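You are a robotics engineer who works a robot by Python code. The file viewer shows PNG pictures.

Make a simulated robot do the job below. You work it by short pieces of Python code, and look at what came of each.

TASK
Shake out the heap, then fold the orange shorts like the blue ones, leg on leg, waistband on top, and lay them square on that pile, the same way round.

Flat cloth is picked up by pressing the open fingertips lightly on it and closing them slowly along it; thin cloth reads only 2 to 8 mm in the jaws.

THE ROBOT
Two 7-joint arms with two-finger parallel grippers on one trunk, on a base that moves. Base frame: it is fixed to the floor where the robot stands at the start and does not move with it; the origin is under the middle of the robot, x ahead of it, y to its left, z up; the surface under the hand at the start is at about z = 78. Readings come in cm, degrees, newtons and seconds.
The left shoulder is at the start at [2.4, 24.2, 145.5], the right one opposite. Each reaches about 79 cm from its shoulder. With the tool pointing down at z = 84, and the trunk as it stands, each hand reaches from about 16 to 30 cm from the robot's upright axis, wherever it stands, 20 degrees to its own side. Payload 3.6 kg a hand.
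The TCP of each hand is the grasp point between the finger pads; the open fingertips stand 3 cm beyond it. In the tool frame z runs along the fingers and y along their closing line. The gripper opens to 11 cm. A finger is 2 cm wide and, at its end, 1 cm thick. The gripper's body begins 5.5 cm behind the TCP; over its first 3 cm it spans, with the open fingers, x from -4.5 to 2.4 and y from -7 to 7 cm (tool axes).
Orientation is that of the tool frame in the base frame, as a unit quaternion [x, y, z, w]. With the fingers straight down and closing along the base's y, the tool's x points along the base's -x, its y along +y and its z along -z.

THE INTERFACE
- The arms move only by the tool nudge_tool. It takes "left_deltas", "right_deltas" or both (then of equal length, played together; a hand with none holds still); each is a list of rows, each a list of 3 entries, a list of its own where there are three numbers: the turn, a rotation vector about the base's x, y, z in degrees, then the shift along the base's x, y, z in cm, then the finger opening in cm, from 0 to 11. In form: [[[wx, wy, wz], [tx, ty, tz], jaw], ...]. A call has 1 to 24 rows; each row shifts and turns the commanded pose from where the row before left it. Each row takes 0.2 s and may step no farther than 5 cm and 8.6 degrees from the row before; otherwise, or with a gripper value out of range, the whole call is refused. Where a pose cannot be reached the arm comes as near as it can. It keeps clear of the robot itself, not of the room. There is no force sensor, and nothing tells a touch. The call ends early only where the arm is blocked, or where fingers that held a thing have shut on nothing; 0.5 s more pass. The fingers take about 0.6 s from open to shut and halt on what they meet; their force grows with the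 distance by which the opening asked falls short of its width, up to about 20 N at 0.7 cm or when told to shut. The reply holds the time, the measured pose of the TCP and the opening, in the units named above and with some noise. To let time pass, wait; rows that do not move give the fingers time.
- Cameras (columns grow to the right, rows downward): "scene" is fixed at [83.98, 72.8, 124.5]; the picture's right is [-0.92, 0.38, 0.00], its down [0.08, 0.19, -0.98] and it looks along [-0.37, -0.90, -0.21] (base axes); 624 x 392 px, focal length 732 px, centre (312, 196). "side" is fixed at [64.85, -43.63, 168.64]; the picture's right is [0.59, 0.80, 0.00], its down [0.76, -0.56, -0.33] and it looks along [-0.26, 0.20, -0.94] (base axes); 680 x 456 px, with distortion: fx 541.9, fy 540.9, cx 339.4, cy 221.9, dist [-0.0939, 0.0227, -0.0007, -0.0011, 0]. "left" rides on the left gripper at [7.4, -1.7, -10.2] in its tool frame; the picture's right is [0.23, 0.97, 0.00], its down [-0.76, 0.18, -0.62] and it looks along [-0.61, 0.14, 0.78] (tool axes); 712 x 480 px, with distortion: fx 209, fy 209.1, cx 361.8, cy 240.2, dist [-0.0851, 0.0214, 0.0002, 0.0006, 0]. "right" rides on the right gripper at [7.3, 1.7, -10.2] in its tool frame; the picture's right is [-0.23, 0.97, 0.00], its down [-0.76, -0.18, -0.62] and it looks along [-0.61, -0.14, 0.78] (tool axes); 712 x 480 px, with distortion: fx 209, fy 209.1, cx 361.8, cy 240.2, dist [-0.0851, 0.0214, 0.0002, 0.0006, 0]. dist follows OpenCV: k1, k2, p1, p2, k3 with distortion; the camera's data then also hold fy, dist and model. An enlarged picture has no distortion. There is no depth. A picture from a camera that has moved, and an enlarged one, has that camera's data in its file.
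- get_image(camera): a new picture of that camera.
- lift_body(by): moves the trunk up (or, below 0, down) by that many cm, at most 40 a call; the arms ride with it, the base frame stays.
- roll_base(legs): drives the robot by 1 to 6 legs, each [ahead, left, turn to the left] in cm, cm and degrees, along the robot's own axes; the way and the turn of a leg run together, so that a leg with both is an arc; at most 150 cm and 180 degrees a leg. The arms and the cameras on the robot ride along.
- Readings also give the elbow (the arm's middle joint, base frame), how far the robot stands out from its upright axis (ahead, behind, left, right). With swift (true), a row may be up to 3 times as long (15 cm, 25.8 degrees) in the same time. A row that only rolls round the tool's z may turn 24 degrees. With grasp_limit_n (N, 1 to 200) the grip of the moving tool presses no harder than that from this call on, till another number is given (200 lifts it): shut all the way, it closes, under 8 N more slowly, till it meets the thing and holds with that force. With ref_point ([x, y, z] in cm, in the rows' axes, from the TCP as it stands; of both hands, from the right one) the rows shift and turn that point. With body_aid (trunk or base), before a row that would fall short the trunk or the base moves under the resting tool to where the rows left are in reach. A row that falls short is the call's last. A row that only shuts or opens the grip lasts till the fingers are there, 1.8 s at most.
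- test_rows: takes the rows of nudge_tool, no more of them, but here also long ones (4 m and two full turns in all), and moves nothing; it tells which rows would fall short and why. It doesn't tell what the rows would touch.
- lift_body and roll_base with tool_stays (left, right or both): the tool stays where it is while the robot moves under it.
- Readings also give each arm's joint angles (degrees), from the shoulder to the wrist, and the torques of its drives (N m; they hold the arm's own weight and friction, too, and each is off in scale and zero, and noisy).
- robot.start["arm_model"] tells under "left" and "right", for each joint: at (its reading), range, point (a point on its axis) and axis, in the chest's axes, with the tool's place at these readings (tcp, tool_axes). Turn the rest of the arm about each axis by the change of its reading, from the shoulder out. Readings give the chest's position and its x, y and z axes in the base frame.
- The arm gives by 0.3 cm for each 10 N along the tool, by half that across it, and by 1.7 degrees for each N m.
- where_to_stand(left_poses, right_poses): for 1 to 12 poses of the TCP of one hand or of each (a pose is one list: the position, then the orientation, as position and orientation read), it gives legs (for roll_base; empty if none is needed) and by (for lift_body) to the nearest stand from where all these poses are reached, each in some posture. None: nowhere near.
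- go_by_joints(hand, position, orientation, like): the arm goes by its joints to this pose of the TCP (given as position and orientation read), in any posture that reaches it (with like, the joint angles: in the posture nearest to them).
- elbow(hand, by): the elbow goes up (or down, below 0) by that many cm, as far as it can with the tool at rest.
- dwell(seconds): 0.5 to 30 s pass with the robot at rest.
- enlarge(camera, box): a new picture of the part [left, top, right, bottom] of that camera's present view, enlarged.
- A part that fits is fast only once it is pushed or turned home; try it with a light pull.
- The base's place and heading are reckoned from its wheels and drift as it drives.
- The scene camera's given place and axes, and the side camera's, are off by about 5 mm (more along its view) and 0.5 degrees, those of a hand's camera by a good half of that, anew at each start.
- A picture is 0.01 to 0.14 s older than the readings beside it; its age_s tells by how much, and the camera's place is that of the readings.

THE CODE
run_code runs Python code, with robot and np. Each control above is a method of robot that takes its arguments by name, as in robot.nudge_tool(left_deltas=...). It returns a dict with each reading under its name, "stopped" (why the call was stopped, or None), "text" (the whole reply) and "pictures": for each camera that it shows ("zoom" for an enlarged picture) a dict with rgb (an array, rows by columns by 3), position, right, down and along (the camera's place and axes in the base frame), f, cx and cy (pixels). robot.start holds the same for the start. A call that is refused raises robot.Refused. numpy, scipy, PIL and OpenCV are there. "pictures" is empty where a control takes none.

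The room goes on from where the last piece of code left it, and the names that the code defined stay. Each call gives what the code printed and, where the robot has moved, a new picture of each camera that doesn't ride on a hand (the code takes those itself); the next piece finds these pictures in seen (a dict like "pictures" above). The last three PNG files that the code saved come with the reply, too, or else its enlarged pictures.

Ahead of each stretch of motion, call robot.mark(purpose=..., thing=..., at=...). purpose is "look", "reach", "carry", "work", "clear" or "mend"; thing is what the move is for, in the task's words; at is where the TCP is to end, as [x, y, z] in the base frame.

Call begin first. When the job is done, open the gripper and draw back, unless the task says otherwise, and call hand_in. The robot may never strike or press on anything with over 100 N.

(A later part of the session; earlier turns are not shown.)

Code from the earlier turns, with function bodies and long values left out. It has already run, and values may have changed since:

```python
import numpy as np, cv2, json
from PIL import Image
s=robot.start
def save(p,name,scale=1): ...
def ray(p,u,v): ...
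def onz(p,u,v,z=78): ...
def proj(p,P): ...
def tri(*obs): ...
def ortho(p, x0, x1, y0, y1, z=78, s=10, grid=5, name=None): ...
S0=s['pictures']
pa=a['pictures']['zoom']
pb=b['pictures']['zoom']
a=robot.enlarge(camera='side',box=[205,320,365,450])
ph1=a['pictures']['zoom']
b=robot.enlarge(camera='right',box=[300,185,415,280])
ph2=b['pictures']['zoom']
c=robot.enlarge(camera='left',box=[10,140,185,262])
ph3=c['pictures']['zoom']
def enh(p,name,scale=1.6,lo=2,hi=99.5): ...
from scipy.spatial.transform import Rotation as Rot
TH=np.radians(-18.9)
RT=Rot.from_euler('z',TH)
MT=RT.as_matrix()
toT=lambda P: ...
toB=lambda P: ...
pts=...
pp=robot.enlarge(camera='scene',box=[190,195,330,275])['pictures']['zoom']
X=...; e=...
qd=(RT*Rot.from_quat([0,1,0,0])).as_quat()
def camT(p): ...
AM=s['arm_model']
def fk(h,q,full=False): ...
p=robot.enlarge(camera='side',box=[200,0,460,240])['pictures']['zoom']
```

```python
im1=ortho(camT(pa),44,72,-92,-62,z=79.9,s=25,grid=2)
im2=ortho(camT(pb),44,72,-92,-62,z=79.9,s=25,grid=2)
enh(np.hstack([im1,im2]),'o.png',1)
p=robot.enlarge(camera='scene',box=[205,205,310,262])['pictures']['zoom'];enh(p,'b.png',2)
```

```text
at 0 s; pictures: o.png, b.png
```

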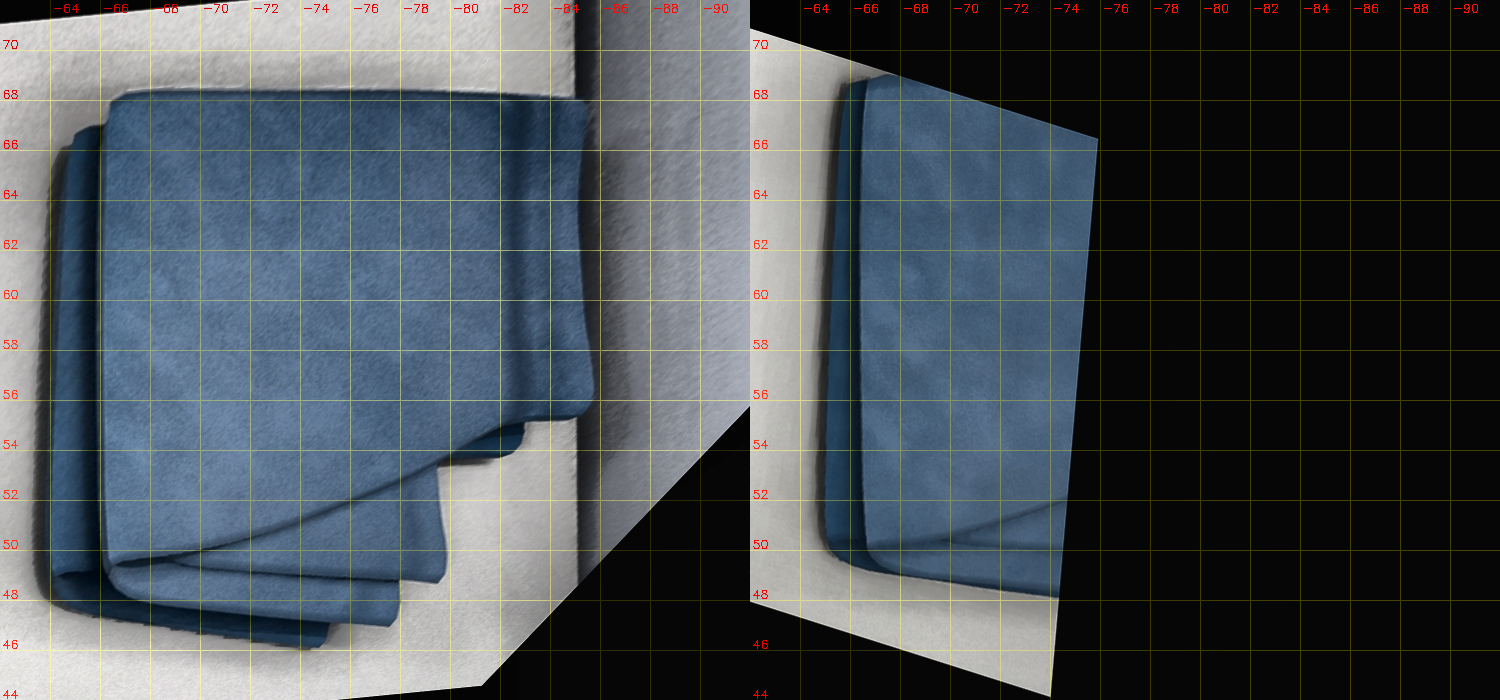

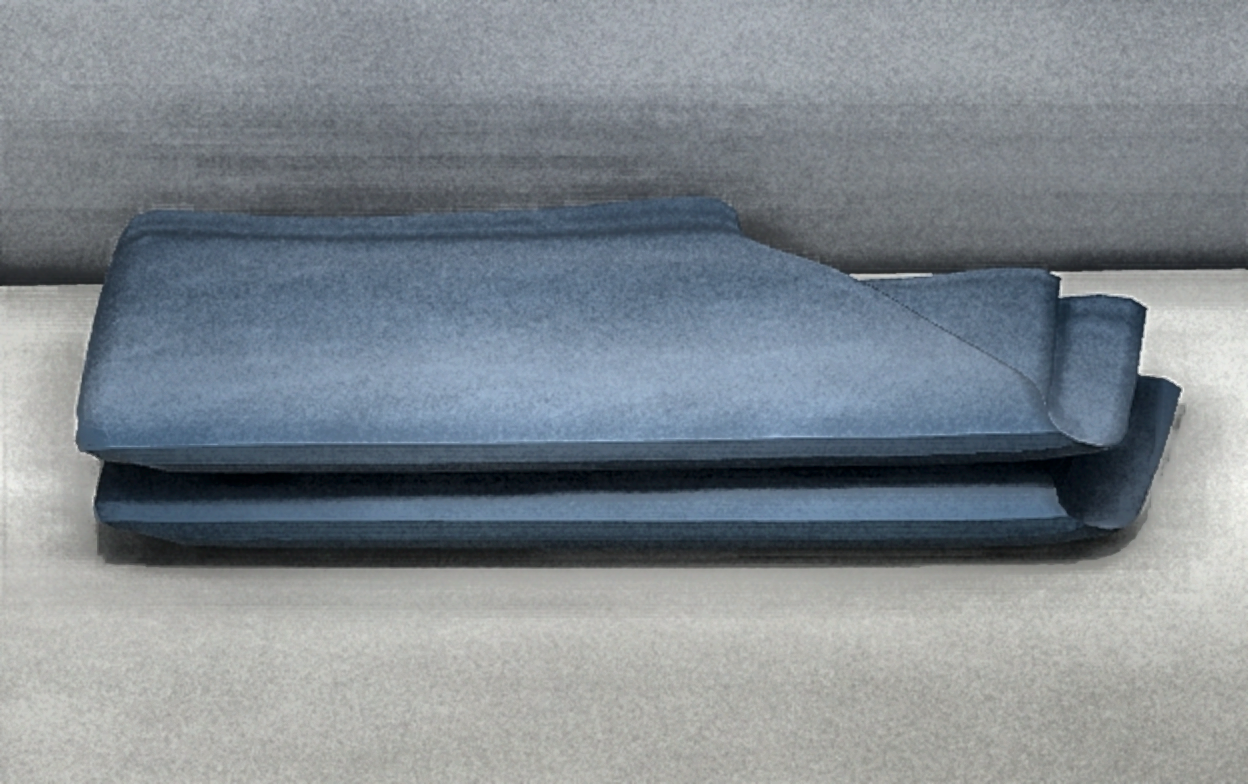

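```python
def distaxis(p,u,v):
    o,d=ray(p,u,v);t=-(o[:2]@d[:2])/(d[:2]@d[:2]);X=o+t*d;return np.linalg.norm(X[:2]),X[2]
for uv in [(550,10),(550,60),(558,120),(570,152),(595,171),(612,280),(594,300),(587,350),(578,385)]: print(uv,np.round(distaxis(S0['scene'],*uv),1))
for uv in [(275,10),(367,15),(267,45),(378,50),(262,95),(388,100),(262,140),(395,140)]: print('side',uv,np.round(distaxis(S0['side'],*uv),1))
RD=Rot.from_quat([0,1,0,0])
def ori(yaw=0,tilt=0,tdir=0):
    # table frame: tool down, turned by yaw about z, then fingers leaned by tilt toward heading tdir
    ax=np.array([np.sin(np.radians(tdir)),-np.cos(np.radians(tdir)),0])
    return Rot.from_rotvec(ax*np.radians(tilt))*Rot.from_euler('z',yaw,degrees=True)*RD
print(ori(0,30,0).as_matrix())
from scipy.optimize import least_squares
def ik(h,P,O,chest,q0,w=0.02):
    rg=np.array(AM[h]['range'],float)
    def f(q):
        p,o=fk(h,q)
        return np.r_[p+chest-P,Rot.from_matrix(o@O.T).as_rotvec()*30,w*np.radians(q-q0)]
    r=least_squares(f,np.clip(q0,rg[:,0]+3,rg[:,1]-3),bounds=(rg[:,0]+2,rg[:,1]-2))
    return r.x,np.linalg.norm(r.fun[:6])
for h,yaw in (('left',-54),('right',-54),('right',126),('left',126)):
  for ch in ([21,-27,120],[21,-27,113]):
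    for tilt in (0,15,25):
        q,e=ik(h,np.array([76.5,-31.5,81]),ori(yaw,tilt,0).as_matrix(),np.array(ch),np.array(AM[h]['at']))
        print(h,yaw,ch,tilt,q.round(0),round(e,2),fk(h,q,True)[2][3]+ch)
```

```text
(550, 10) [ 17.6 128.6]
(550, 60) [ 17.2 121.7]
(558, 120) [ 15.5 113.3]
(570, 152) [ 13.6 108.8]
(595, 171) [ 10.  106.2]
(612, 280) [ 6.5 90.2]
(594, 300) [ 8.7 86.9]
(587, 350) [ 9.1 78.9]
(578, 385) [10.  73.1]
side (275, 10) [ 9.7 80.3]
side (367, 15) [ 9.3 77.6]
side (267, 45) [12.6 70.2]
side (378, 50) [12.3 66.8]
side (262, 95) [16.3 52.4]
side (388, 100) [16.3 47.8]
side (262, 140) [19.3 31.4]
side (395, 140) [20.1 28.8]
[[-0.87  0.    0.5 ]
 [ 0.    1.    0.  ]
 [-0.5   0.   -0.87]]
left -54 [21, -27, 120] 0 [ 69. -21. -91.  12. 102. -82.   4.] 3.16 [ 49.2  -16.7  110.03]
left -54 [21, -27, 120] 15 [ 61. -21. -58.  19.  54. -78.   9.] 0.0 [ 48.55 -16.13 107.79]
left -54 [21, -27, 120] 25 [ 55. -11. -66.  42.  47. -80.  23.] 0.0 [ 48.25 -11.51 103.7 ]
left -54 [21, -27, 113] 0 [ 76. -21. -90.  13. 109. -92.   9.] 1.58 [ 50.23 -16.7  106.32]
left -54 [21, -27, 113] 15 [ 61. -14. -53.  42.  59. -99.  21.] 0.0 [ 49.7  -12.55  99.91]
left -54 [21, -27, 113] 25 [ 57.  -8. -60.  56.  53. -96.  28.] 0.0 [49.29 -9.82 97.55]
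right -54 [21, -27, 120] 0 [ 67. -14. -59.  11.  76. -88. 105.] 0.14 [ 50.71 -40.96 109.63]
right -54 [21, -27, 120] 15 [ 52.   0. -56.  53.  59. -92. 124.] 0.0 [ 48.66 -48.95 102.25]
right -54 [21, -27, 120] 25 [ 45.   3. -53.  63.  45. -89. 126.] 0.0 [ 46.48 -50.29  99.34]
right -54 [21, -27, 113] 0 [  66.   -4.  -58.   39.   85. -110.  125.] 0.0 [ 51.86 -46.59 101.83]
right -54 [21, -27, 113] 15 [  56.    3.  -55.   63.   68. -107.  133.] 0.0 [ 49.9  -50.55  97.05]
right -54 [21, -27, 113] 25 [  49.    4.  -51.   73.   54. -104.  132.] 0.0 [ 47.77 -51.27  93.9 ]
right 126 [21, -27, 120] 0 [ 67. -14. -62.  11.  78. -88. -75.] 0.13 [ 50.71 -40.97 109.63]
right 126 [21, -27, 120] 15 [ 59.   4. -73.  53.  70. -86. -52.] 0.0 [ 50.29 -50.38 104.73]
right 126 [21, -27, 120] 25 [ 58.   8. -79.  63.  60. -80. -43.] 0.0 [ 49.9  -52.92 104.14]
right 126 [21, -27, 113] 0 [  67.   -3.  -61.   39.   87. -109.  -55.] 0.0 [ 51.98 -46.78 102.06]
right 126 [21, -27, 113] 15 [  63.    7.  -69.   63.   77. -100.  -44.] 0.0 [ 51.3  -52.17  99.72]
right 126 [21, -27, 113] 25 [ 62.  11. -74.  73.  67. -93. -38.] 0.0 [ 50.88 -54.48  99.2 ]
left 126 [21, -27, 120] 0 [  73.  -21. -145.   10.  161.  -73.  170.] 4.71 [ 49.6  -15.54 109.54]
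left 126 [21, -27, 120] 15 [  73.  -21. -145.   13.  149.  -59.  170.] 4.37 [ 49.5  -15.54 109.28]
left 126 [21, -27, 120] 25 [ 37. -21. -16.  51.  10. -79. 170.] 4.27 [ 42.69 -14.74  98.8 ]
left 126 [21, -27, 113] 0 [  79.  -21. -139.    9.  162.  -82.  170.] 5.17 [ 50.46 -15.75 105.4 ]
left 126 [21, -27, 113] 15 [  81.  -21. -145.   15.  156.  -67.  170.] 5.54 [ 50.76 -15.54 106.17]
left 126 [21, -27, 113] 25 [ 38. -21. -16.  62.  16. -92. 170.] 5.69 [ 42.88 -14.72  91.97]
at 0 s; pictures: none, as the robot has not moved
```

```python
LAST={'r':s}
def show(r):
    LAST['r']=r
    print('t',r['time_s'],'stopped',r['stopped'])
    for h in ('left','right'):
        M=(RT.inv()*Rot.from_quat(r[h+'_orientation'])).as_matrix()
        print(h,'T',toT(r[h+'_position']),'z',M[:,2],'y',M[:,1],'w',r[h+'_width'],'elbow',toT(r[h+'_elbow']),'q',r[h+'_joint angles'])
    b=r['robot x, y, heading'];print('base',toT([b[0],b[1],0])[:2],b[2],'chest',toT(r['chest position']),'out',r['stands out'])
robot.mark(purpose='reach',thing='orange shorts, waistband corner',at=[float(x) for x in toB([76,-32,81]).round(1)])
r=robot.lift_body(by=-28,tool_stays='both');show(r);print(r['text'])
```

```text
t 0.9 stopped None
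left T [ 34.18   7.66 103.83] z [-0.01 -0.   -1.  ] y [-0.33  0.94  0.  ] w 11.0 elbow [  9.85  21.86 116.4 ] q [24.0, -8.5, -46.8, 86.8, 65.7, -139.5, 104.0]
right T [ 48.58 -29.3  105.68] z [-0.01  0.   -1.  ] y [-0.32  0.95  0.  ] w 11.0 elbow [ 26.62 -46.27 132.6 ] q [26.6, 68.5, -45.3, 98.8, 95.1, -91.4, 51.5]
base [-0.12  0.22] 0.1 chest [  0.55   0.15 143.75] out [43.0, 27.0, 30.0, 60.0]
time_s: 0.9
left_position: [34.82, -3.82, 103.83]
left_orientation: [-0.002, 1.0, 0.0, -0.003]
left_width: 11.0
left_joint angles: [24.0, -8.5, -46.8, 86.8, 65.7, -139.5, 104.0]
left_joint torques: [11.04, -6.22, 1.03, 5.33, -0.11, 0.12, 0.01]
left_elbow: [16.4, 17.49, 116.4]
left hand out of reach, approached as far as the arm can: row 1
right_position: [36.47, -43.46, 105.68]
right_orientation: [0.001, 1.0, 0.002, -0.004]
right_width: 11.0
right_joint angles: [26.6, 68.5, -45.3, 98.8, 95.1, -91.4, 51.5]
right_joint torques: [7.93, 8.8, 6.27, 1.97, -0.03, 0.02, -0.1]
right_elbow: [10.2, -52.4, 132.6]
trunk travel left (down, up): [-55.1, 21.2]
robot x, y, heading: [-0.04, 0.25, 0.1]
stands out: [43.0, 27.0, 30.0, 60.0]
chest position: [0.57, -0.04, 143.75]
chest axes: [[0.9999, 0.0, -0.0149], [0.0, 1.0, 0.0002], [0.0149, -0.0002, 0.9999]]
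at 1 s; pictures: scene, side
```

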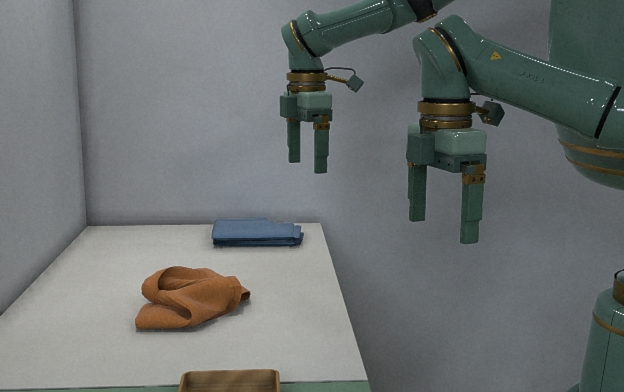

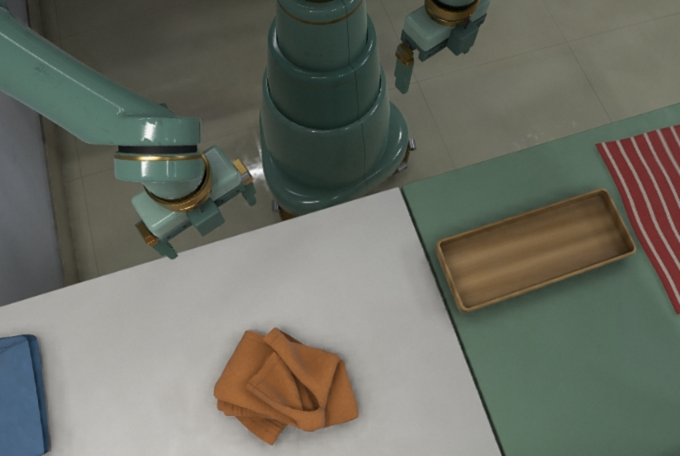

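```python
from scipy.interpolate import PchipInterpolator
from scipy.spatial.transform import Slerp
CMD={}
def meas(h,r=None):
    r=r or LAST['r'];return toT(r[h+'_position']),RT.inv()*Rot.from_quat(r[h+'_orientation'])
def sync(hs=('left','right')):
    for h in hs:
        P,R=meas(h);CMD[h]=[P,R,CMD[h][2] if h in CMD else 11.0]
sync()
def ease(n,a=0.25):
    t=(np.arange(n)+0.5)/n;w=np.minimum(1,np.minimum(t,1-t)/a) if a>0 else np.ones(n)
    w=0.15+0.85*w;return np.cumsum(w)/w.sum()
def sample(h,wps,n,a=0.25,ts=None):
    P0,R0,j0=CMD[h];Ps=[P0];Rs=[R0];js=[j0]
    for P,R,j in wps:
        Ps.append(Ps[-1] if P is None else np.array(P,float));Rs.append(Rs[-1] if R is None else R);js.append(js[-1] if j is None else j)
    if ts is None:
        d=[max(np.linalg.norm(Ps[i+1]-Ps[i])/5,np.degrees((Rs[i+1]*Rs[i].inv()).magnitude())/8.6,1e-3) for i in range(len(wps))]
        T=np.r_[0,np.cumsum(d)]/sum(d)
    else: T=np.r_[0,ts]
    t=np.clip(ease(n,a),0,1);T[-1]=1
    P=PchipInterpolator(T,np.array(Ps))(t);R=Slerp(T,Rot.concatenate(Rs))(t);J=np.interp(t,T,js)
    return [(P[i],R[i],float(J[i])) for i in range(n)]
def torows(h,poses):
    P0,R0,_=CMD[h];rows=[]
    for P,R,j in poses:
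        w=toB(np.degrees((R*R0.inv()).as_rotvec()));t=toB(P-P0)
        rows.append([[float(x) for x in w],[float(x) for x in t],float(np.clip(j,0,11))]);P0,R0=P,R
    return rows
def okrows(rows,k=1): return all(np.linalg.norm(r[0])<=8.5*k and np.linalg.norm(r[1])<=4.95*k for r in rows)
def plan(left=None,right=None,n=None,a=0.25,vmax=4.5,ts=None):
    W={h:w for h,w in (('left',left),('right',right)) if w}
    for m in ([n] if n else range(2,73)):
        ps={h:sample(h,w,m,a,ts) for h,w in W.items()}
        rows={h:torows(h,p) for h,p in ps.items()}
        if n or all(okrows(x) and max(np.linalg.norm(r[1]) for r in x)<=vmax for x in rows.values()): return ps
def test(ps):
    kw={h+'_deltas':torows(h,p) for h,p in ps.items()}
    n=len(next(iter(kw.values())))
    if n>24:
        idx=np.unique(np.linspace(0,n-1,24).round().astype(int));kw={h+'_deltas':torows(h,[p[i] for i in idx]) for h,p in ps.items()}
    r=robot.test_rows(**kw);print(n,'rows:',r['text']);return r
def run(ps,**kw):
    n=len(next(iter(ps.values())))
    for i in range(0,n,24):
        a={h+'_deltas':torows(h,p[i:i+24]) for h,p in ps.items()}
        r=robot.nudge_tool(**a,**kw)
        for h,p in ps.items(): CMD[h]=list(p[i:i+24][-1])
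        bad=[l for l in r['text'].split('\n') if not any(l.startswith(k) for k in ('time_s','left_','right_','trunk travel','robot x','stands out','chest ','at '))]
        if bad: print('NOTE',bad)
        if r['stopped'] or any('out of reach' in b for b in bad): break
    show(r)
    for h in ps:
        P,R=meas(h);print(h,'meas-cmd',P-CMD[h][0],round(np.degrees((R*CMD[h][1].inv()).magnitude()),1))
    return r
def mark(purpose,thing,at): robot.mark(purpose=purpose,thing=thing,at=[float(x) for x in toB(at).round(1)])
# ready poses, given for the stand at T(21,-28), trunk 26 lower; now the robot is turned 18.9 deg against the table
BT=np.array([21,-28,0.]);DZ=26.5
def pre(P,R): 
    return RT.inv().apply(np.array(P,float)-BT+[0,0,DZ]),RT.inv()*R
PL,RL=pre([53,-4,101],ori(-50,55,-40));PR,RR=pre([73,-33,95],ori(126,20,10))
ps=plan(left=[(PL,RL,6)],right=[(PR,RR,6)]);r=test(ps)
```

```text
19 rows: left hand would fall short: row 12, 13, 14, 15, 16, 17, 18, 19 (row 12: joint 4 at its end (1 is at the shoulder); short by 2.2 cm and 4.0 degrees; the last pose is in reach with the trunk moved by 10.0 cm; with body_aid the robot looks for a place from which the rows are in reach)
at 1 s; pictures: scene, side
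```

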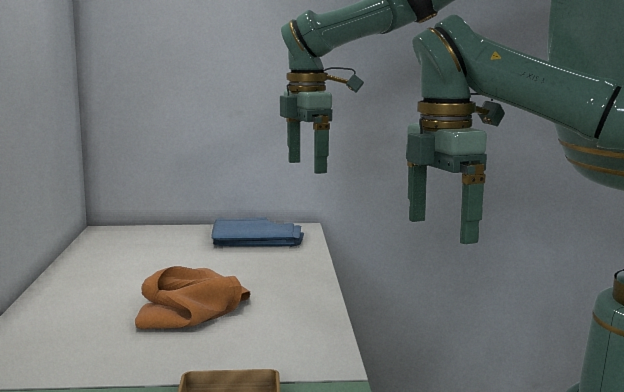

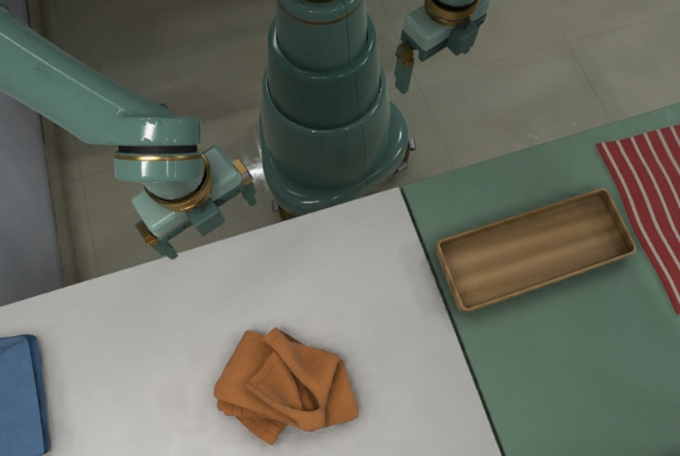

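```python
for P,R in [([60,0,99],ori(-50,50,-45)),([58,-2,97],ori(-50,45,-50)),([62,-4,99],ori(-50,50,-45))]:
    PL,RL=pre(P,R)
    ps=plan(left=[(PL,RL,6)],right=[(PR,RR,6)]);r=test(ps)
```

```text
19 rows: every row is in reach
19 rows: every row is in reach
19 rows: every row is in reach
at 1 s; pictures: scene, side
```

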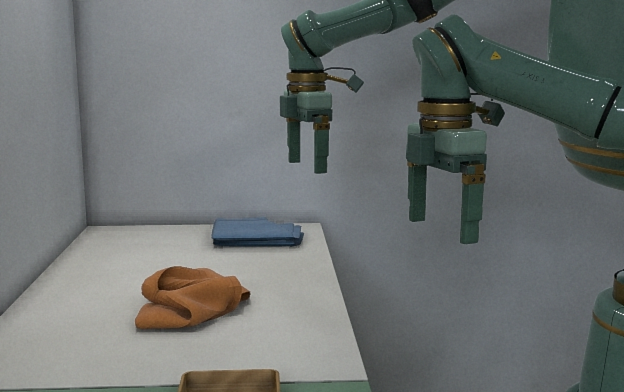

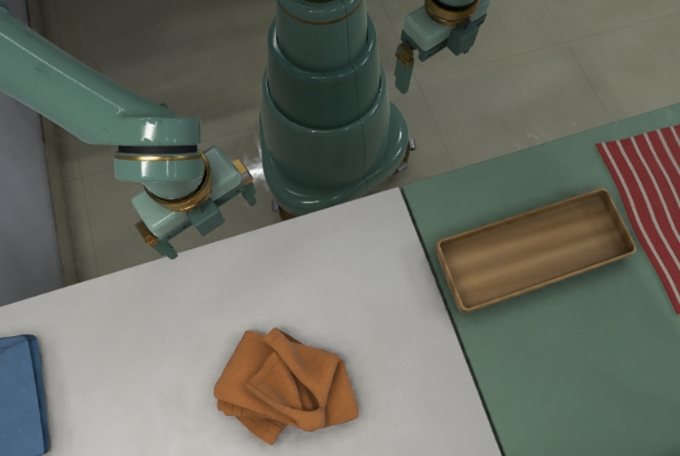

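```python
PL,RL=pre([58,-2,98],ori(-50,45,-50))
ps=plan(left=[(PL,RL,6)],right=[(PR,RR,6)]);r=run(ps)
```

```text
NOTE ["left joints allow a turn about the tool's z of: [210.0, -160.0]", "right joints allow a turn about the tool's z of: [200.0, -140.0]"]
t 5.3 stopped None
left T [ 26.65  36.67 124.42] z [ 0.61 -0.37 -0.71] y [ 0.52  0.86 -0.  ] w 6.11 elbow [ -7.29  43.51 119.6 ] q [5.1, 37.2, 11.1, 133.2, 105.9, -110.6, 17.5]
right T [ 50.81  12.15 121.46] z [ 0.3   0.17 -0.94] y [-0.53 -0.79 -0.31] w 6.11 elbow [ 38.33 -17.75 130.69] q [63.0, 13.9, -59.3, 89.1, 86.0, -120.5, -26.1]
base [-0.12  0.22] 0.1 chest [  0.55   0.18 143.79] out [57.0, 27.0, 51.0, 36.0]
left meas-cmd [ 0.07  0.09 -0.08] 0.2
right meas-cmd [-0.    0.04 -0.04] 0.2
at 5 s; pictures: scene, side
```

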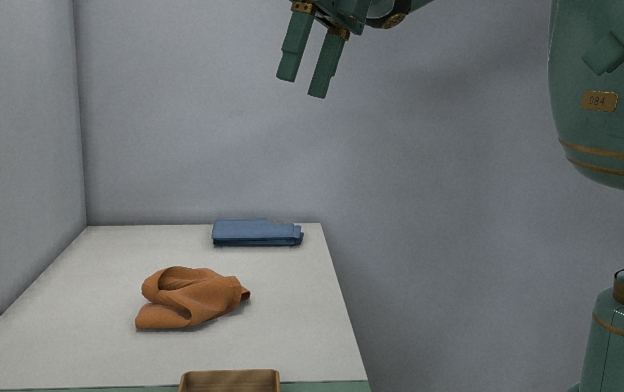

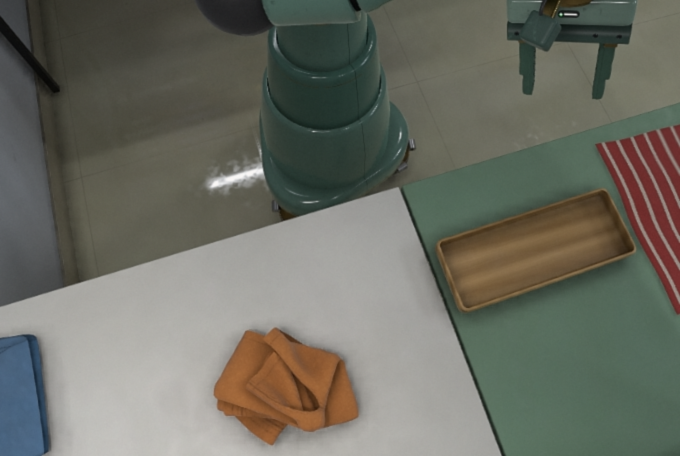

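```python
print(toT(onz(seen['side'],57,90,0)))
def legto(vu,head):
    b=LAST['r']['robot x, y, heading'];d=toB([vu[0],vu[1],0])[:2]-np.array(b[:2]);h=np.radians(b[2])
    d=np.array([[np.cos(h),np.sin(h)],[-np.sin(h),np.cos(h)]])@d;th=np.radians(head-b[2])
    if abs(th)>1e-3:
        A=np.array([[np.sin(th),-(1-np.cos(th))],[1-np.cos(th),np.sin(th)]])/th;d=np.linalg.solve(A,d)
    return [float(d[0]),float(d[1]),float(np.degrees(th))]
L=legto([21,-28],-18.9);print(L)
r=robot.roll_base(legs=[L]);show(r);sync()
```

```text
[-61.71 -86.75   0.  ]
[16.245291970073303, -31.466084657865572, -19.0]
t 8.1 stopped None
left T [ 58.38  -3.   124.43] z [ 0.45 -0.55 -0.71] y [ 0.77  0.63 -0.  ] w 6.11 elbow [ 28.53  14.83 119.59] q [5.1, 37.3, 11.1, 133.3, 105.9, -110.6, 17.5]
right T [ 72.98 -34.09 121.42] z [ 0.34  0.06 -0.94] y [-0.76 -0.57 -0.31] w 6.11 elbow [ 51.18 -58.15 130.69] q [63.0, 13.9, -59.3, 89.1, 85.9, -120.5, -26.0]
base [ 20.74 -28.91] -19.3 chest [ 21.61 -28.66 143.79] out [57.0, 31.0, 51.0, 36.0]
at 8 s; pictures: scene, side
```

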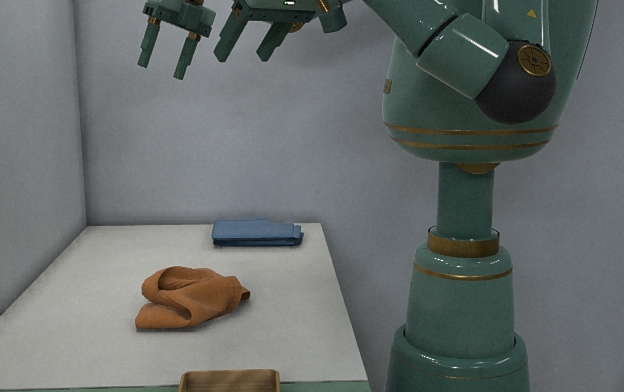

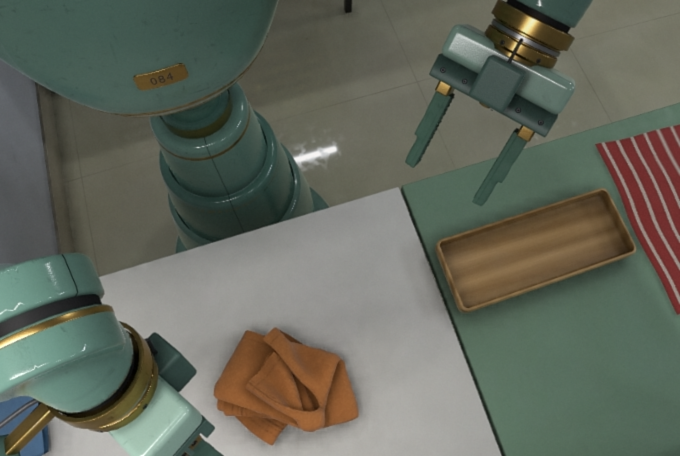

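```python
def onu(p,u_,v_,U):
    o,d=ray(camT(p),u_,v_);return o+d*(U-o[1])/d[1]
for uv in [(383,120),(385,80),(395,145),(420,160),(465,165)]: print(onu(seen['scene'],*uv,-28.7))
front=onu(seen['scene'],383,120,-28.7)
if front[0]<40:
    r=robot.lift_body(by=-26);show(r);sync()
    pr=robot.get_image(camera='right')['pictures']['right'];save(pr,'r.png',1.5)
```

```text
[ 35.89 -28.7  111.03]
[ 35.68 -28.7  117.83]
[ 33.7  -28.7  106.67]
[ 29.23 -28.7  104.  ]
[ 21.22 -28.7  103.03]
t 11.9 stopped None
left T [58.28 -3.02 98.45] z [ 0.45 -0.55 -0.7 ] y [ 0.77  0.64 -0.  ] w 6.11 elbow [ 27.34  25.42 108.3 ] q [-18.6, 71.3, 21.6, 142.9, 96.6, -63.1, 9.6]
right T [ 72.93 -34.01  95.5 ] z [ 0.34  0.05 -0.94] y [-0.76 -0.57 -0.31] w 6.11 elbow [ 57.09 -62.06 109.2 ] q [81.5, 21.8, -76.3, 102.1, 93.7, -112.2, -13.8]
base [ 20.73 -28.91] -19.2 chest [ 26.63 -28.68 117.8 ] out [57.0, 31.0, 62.0, 39.0]
at 12 s; pictures: scene, side, r.png
```

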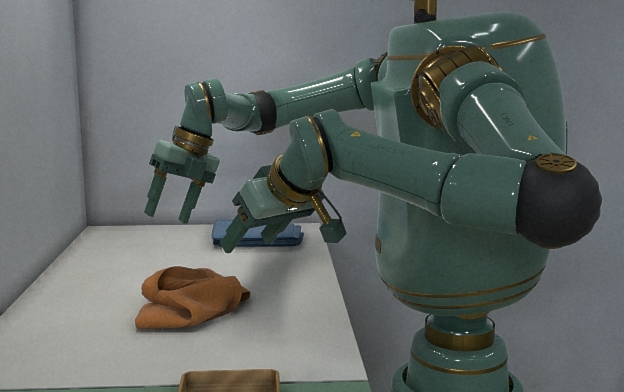

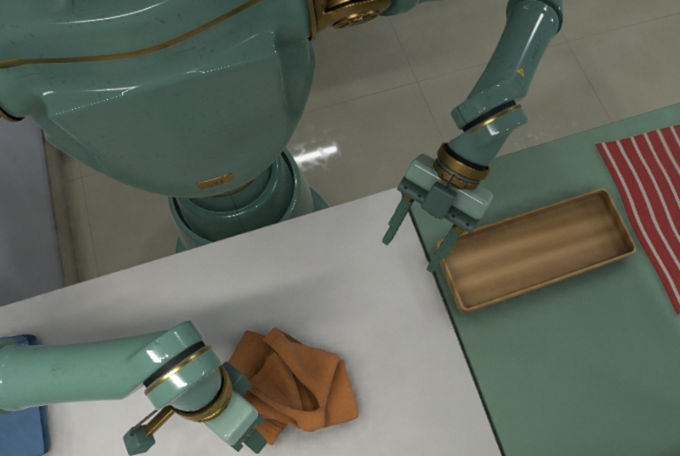

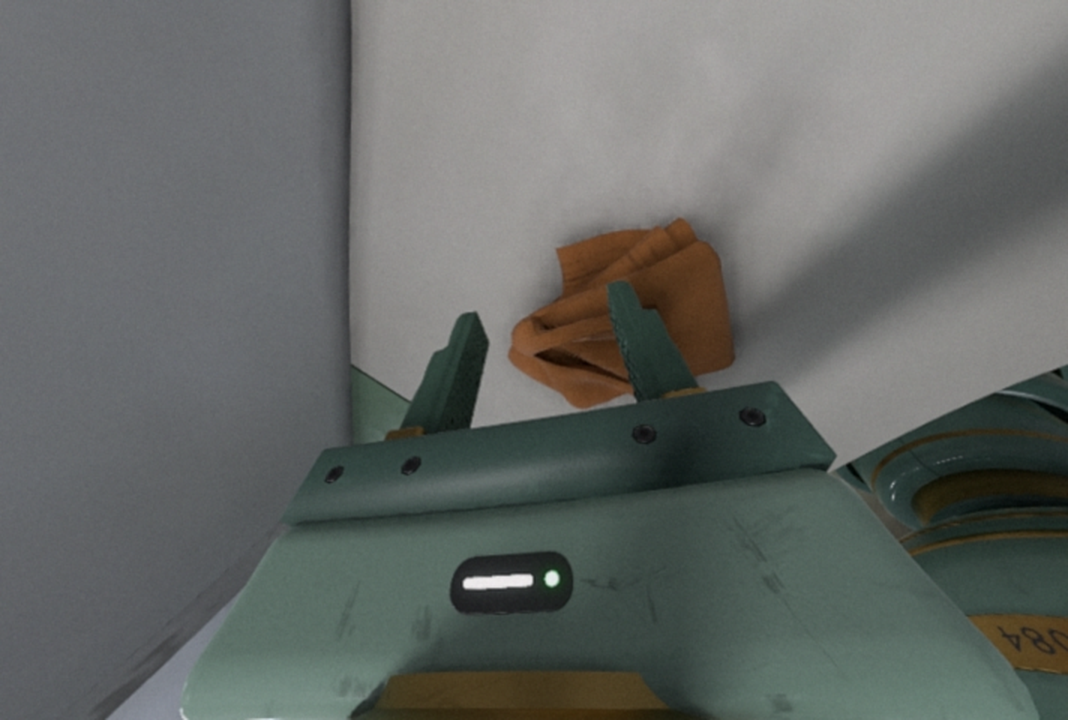

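```python
print(LAST['r']['chest axes'])
pz=robot.enlarge(camera='right',box=[335,130,500,275])['pictures']['zoom'];enh(pz,'a.png',1.8)
def tips(h,r=None):
    r=r or LAST['r'];P,R=meas(h,r);M=R.as_matrix();w=r[h+'_width'];o=[]
    for sy in (-1,1):
        o.append([P+M@np.array([x,sy*(w/2+y),3]) for x,y in ((-1,0),(1,0),(1,1),(-1,1))])
    return np.array(o)
def overlay(p,name,scale=2,extra=None):
    im=cv2.resize(p['rgb'],None,fx=scale,fy=scale,interpolation=cv2.INTER_CUBIC)
    for h in ('left','right'):
        for t in tips(h):
            uv=(proj(camT(p),t)+0.5)*scale-0.5
            if np.abs(uv).max()<5000: cv2.polylines(im,[uv.round().astype(np.int32)],True,(255,0,0),1)
    if extra is not None:
        for uv in (proj(camT(p),extra)+0.5)*scale-0.5: cv2.circle(im,tuple(int(x) for x in uv),3,(0,0,255),-1)
    Image.fromarray(im).save(name)
p1=robot.enlarge(camera='scene',box=[120,160,300,275])['pictures']['zoom'];overlay(p1,'b.png')
p2=robot.enlarge(camera='side',box=[360,180,500,290])['pictures']['zoom'];overlay(p2,'c.png',1.5)
```

```text
[[0.9314, -0.3289, -0.156], [0.333, 0.9429, -0.0001], [0.1471, -0.0518, 0.9878]]
at 12 s; pictures: a.png, b.png, c.png
```

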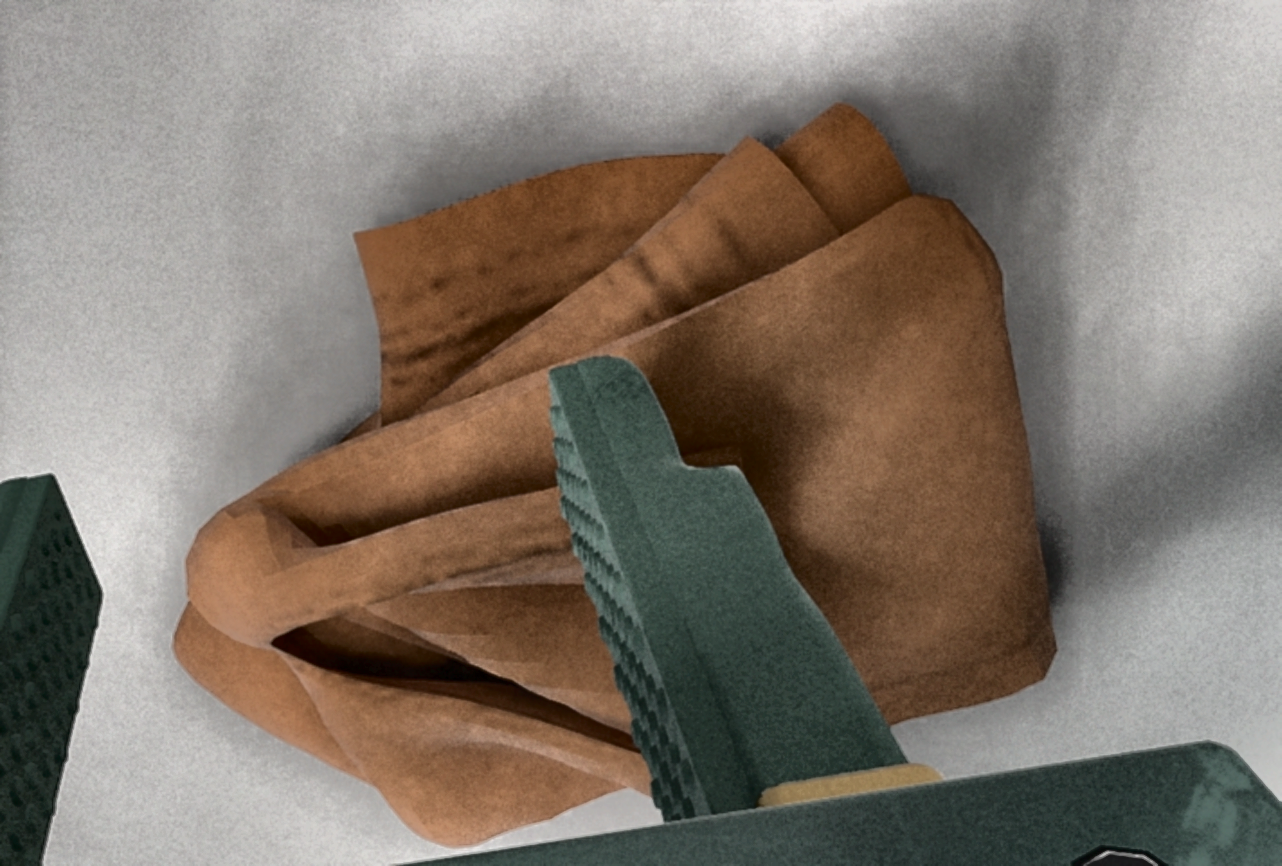

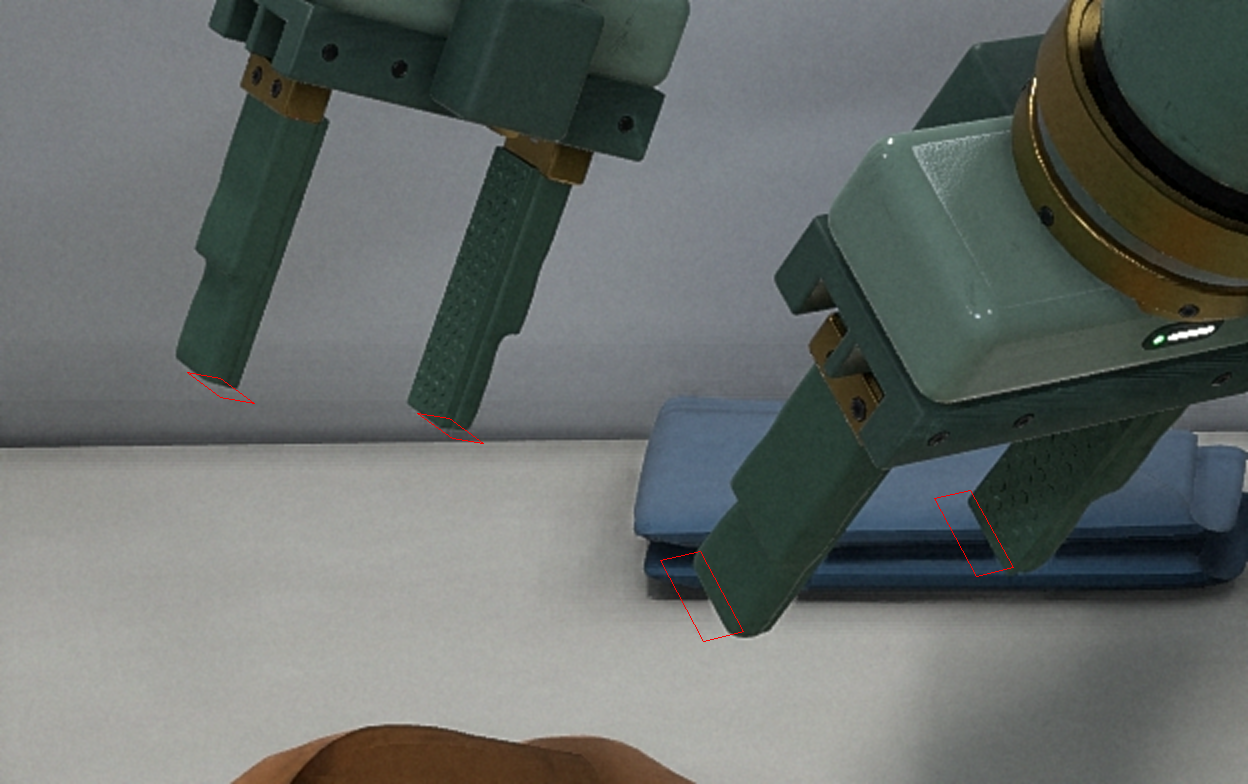

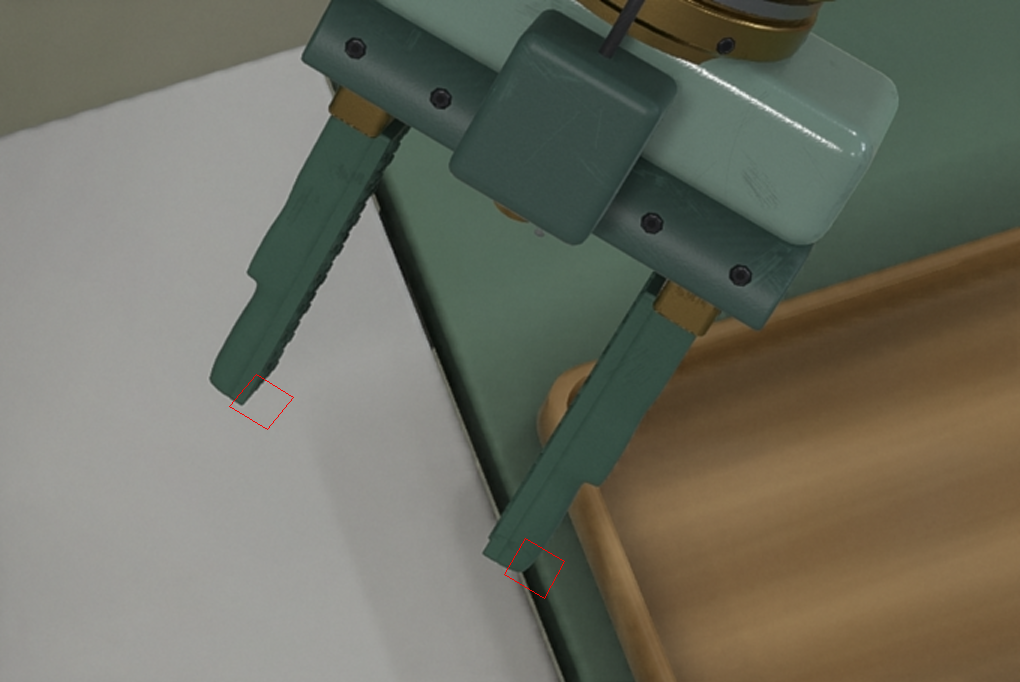

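```python
k=1.8
for n_,o in {'A':[(pz,355/k,233/k),(ph1,598/2,868/2),(ph2,514/2,790/2)],'A2':[(pz,355/k,233/k),(ph1,598/2,868/2)],'A3':[(pz,355/k,233/k),(ph2,514/2,790/2)],'B':[(pz,750/k,138/k),(ph1,272/2,662/2)],'C':[(pz,840/k,103/k),(ph1,220/2,620/2),(ph2,272/2,587/2)],'out':[(pz,1050/k,665/k),(ph1,425/2,72/2),(ph2,597/2,75/2)],'left':[(pz,175/k,650/k),(ph1,1183/2,660/2)]}.items():
    X,e=tri(*o);print(n_,toT(X),e)
im1=ortho(camT(pz),64,84,-42,-22,z=78.8,s=35,grid=2);im2=ortho(camT(ph1),64,84,-42,-22,z=78.8,s=35,grid=2)
enh(np.hstack([im1,im2]),'o.png',1)
```

```text
A [ 77.44 -32.01  79.16] [0.3, 0.32, 0.26]
A2 [ 77.48 -31.81  78.53] [0.23, 0.23]
A3 [ 77.02 -32.2   79.7 ] [0.04, 0.04]
B [ 71.   -37.56  80.46] [0.24, 0.24]
C [ 70.   -38.2   80.92] [0.62, 0.17, 0.76]
out [ 58.86 -31.1   79.02] [0.24, 0.32, 0.22]
left [ 77.43 -17.76  78.37] [0.08, 0.08]
at 12 s; pictures: o.png
```

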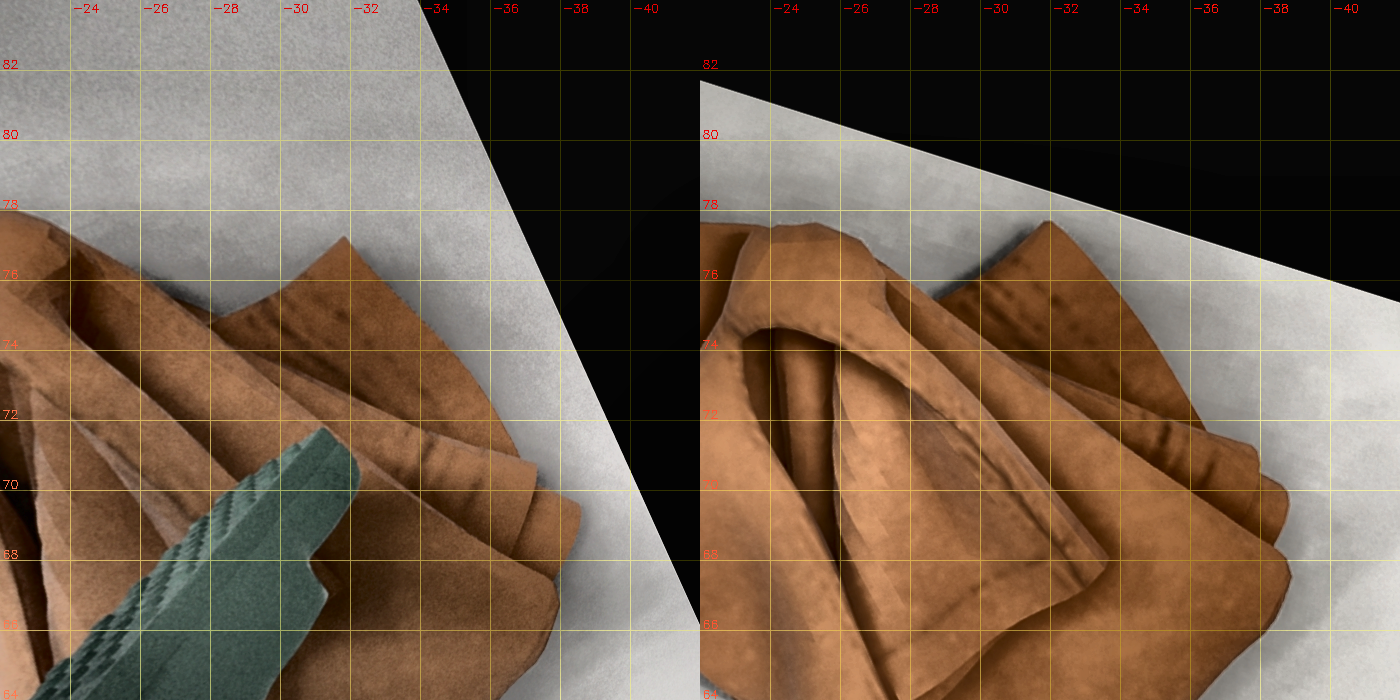

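```python
yd=np.array([np.cos(np.radians(218)),np.sin(np.radians(218)),0])
E=np.array([77.2,-31.8,0])+1.4*np.array([-0.6,0.8,0])
G=E+0.7*yd
print(G)
ps=plan(right=[([G[0],G[1],88],ori(128,2,10),4.6),([G[0],G[1],84],ori(128),4.2)],vmax=3);test(ps)
mark('reach','orange shorts, waistband corner',[G[0],G[1],80.8])
r=run(ps)
print(r['right_joint torques'])
pz=robot.enlarge(camera='right',box=[290,130,470,290])['pictures']['zoom'];overlay(pz,'a.png',1.5,extra=[[77.2,-31.8,78.8]]+[list(t.mean(0)[:2])+[78.3] for t in tips('right')])
p1=robot.enlarge(camera='scene',box=[110,240,270,340])['pictures']['zoom'];overlay(p1,'b.png',1.5)
```

```text
[ 75.81 -31.11   0.  ]
6 rows: every row is in reach
NOTE ["right joints allow a turn about the tool's z of: [210.0, -130.0]"]
t 13.5 stopped None
left T [58.3  -2.99 98.41] z [ 0.45 -0.55 -0.7 ] y [ 0.77  0.64 -0.  ] w 6.11 elbow [ 27.34  25.42 108.3 ] q [-18.6, 71.3, 21.5, 142.9, 96.6, -63.1, 9.6]
right T [ 75.76 -31.13  83.93] z [ 0.  0. -1.] y [-0.79 -0.62 -0.  ] w 4.31 elbow [ 57.05 -53.28 105.09] q [74.4, 5.5, -76.5, 63.7, 97.5, -106.9, -38.9]
base [ 20.74 -28.91] -19.2 chest [ 26.63 -28.66 117.79] out [61.0, 31.0, 62.0, 32.0]
right meas-cmd [-0.05 -0.02 -0.07] 0.2
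[15.56, -1.27, 5.41, 3.1, -0.08, -0.02, -0.02]
at 14 s; pictures: scene, side, a.png, b.png
```

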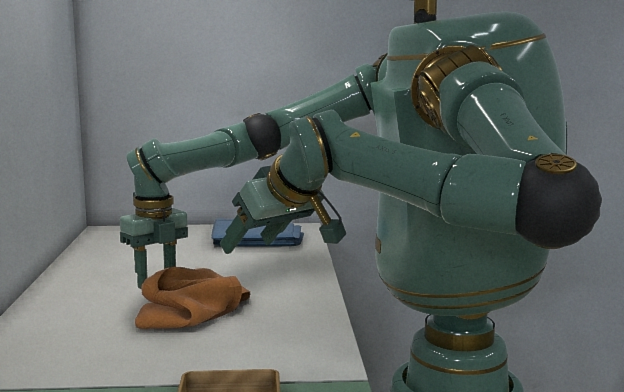

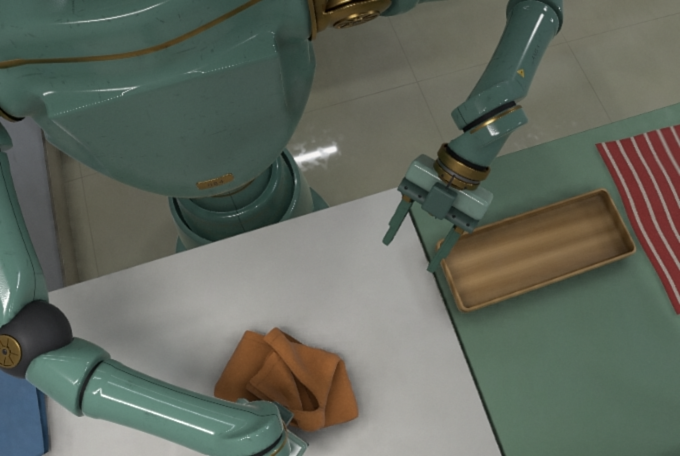

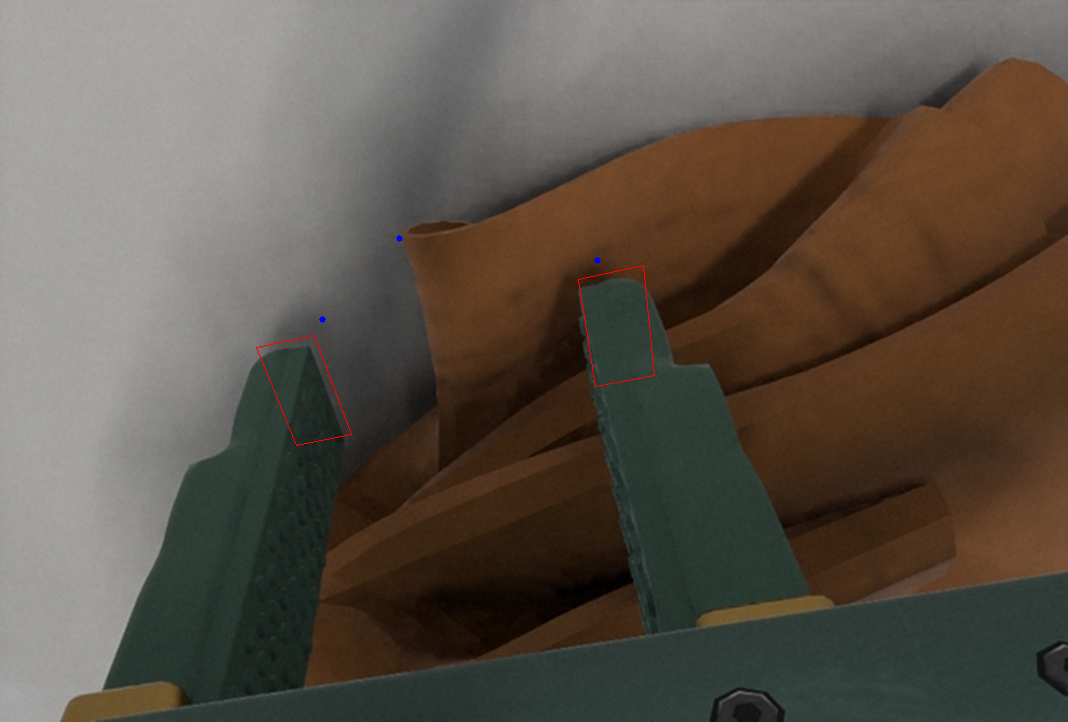

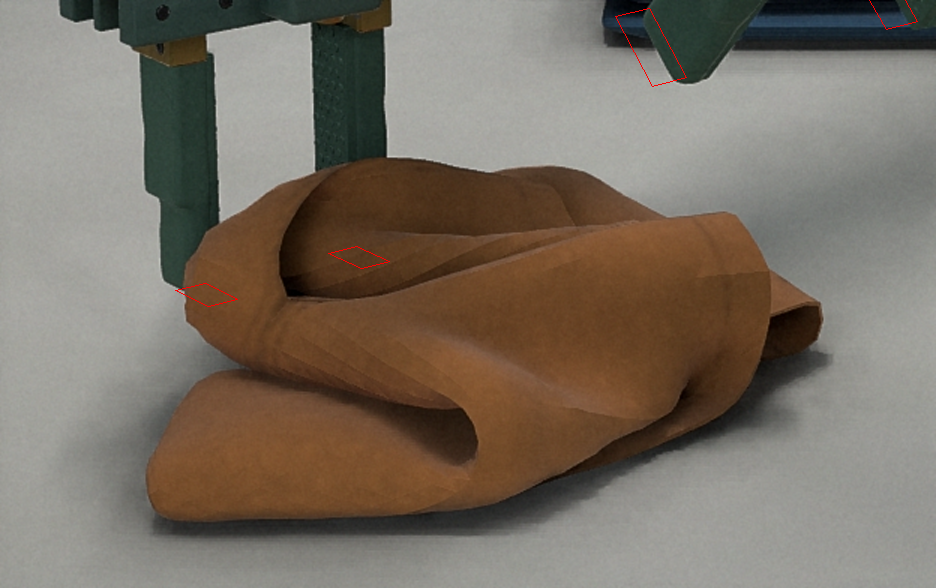

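```python
ps=plan(right=[([G[0],G[1],80.75],None,None)],n=4);r=run(ps);print(r['right_joint torques'])
pz=robot.enlarge(camera='right',box=[290,130,470,290])['pictures']['zoom'];overlay(pz,'a.png',1.5)
```

```text
NOTE ["right joints allow a turn about the tool's z of: [210.0, -120.0]"]
t 14.7 stopped None
left T [58.25 -3.02 98.42] z [ 0.45 -0.55 -0.7 ] y [ 0.77  0.64 -0.  ] w 6.11 elbow [ 27.34  25.42 108.3 ] q [-18.6, 71.3, 21.4, 142.9, 96.5, -63.0, 9.6]
right T [ 75.8  -31.18  81.09] z [ 0.  0. -1.] y [-0.79 -0.62 -0.  ] w 4.28 elbow [ 56.55 -52.51 103.81] q [71.9, 4.0, -76.7, 59.4, 93.4, -102.7, -43.2]
base [ 20.74 -28.91] -19.3 chest [ 26.53 -28.66 117.78] out [61.0, 31.0, 62.0, 31.0]
right meas-cmd [-0.01 -0.07  0.34] 0.3
[11.36, -2.03, 3.3, 1.99, 0.25, 0.13, -0.05]
at 15 s; pictures: scene, side, a.png
```

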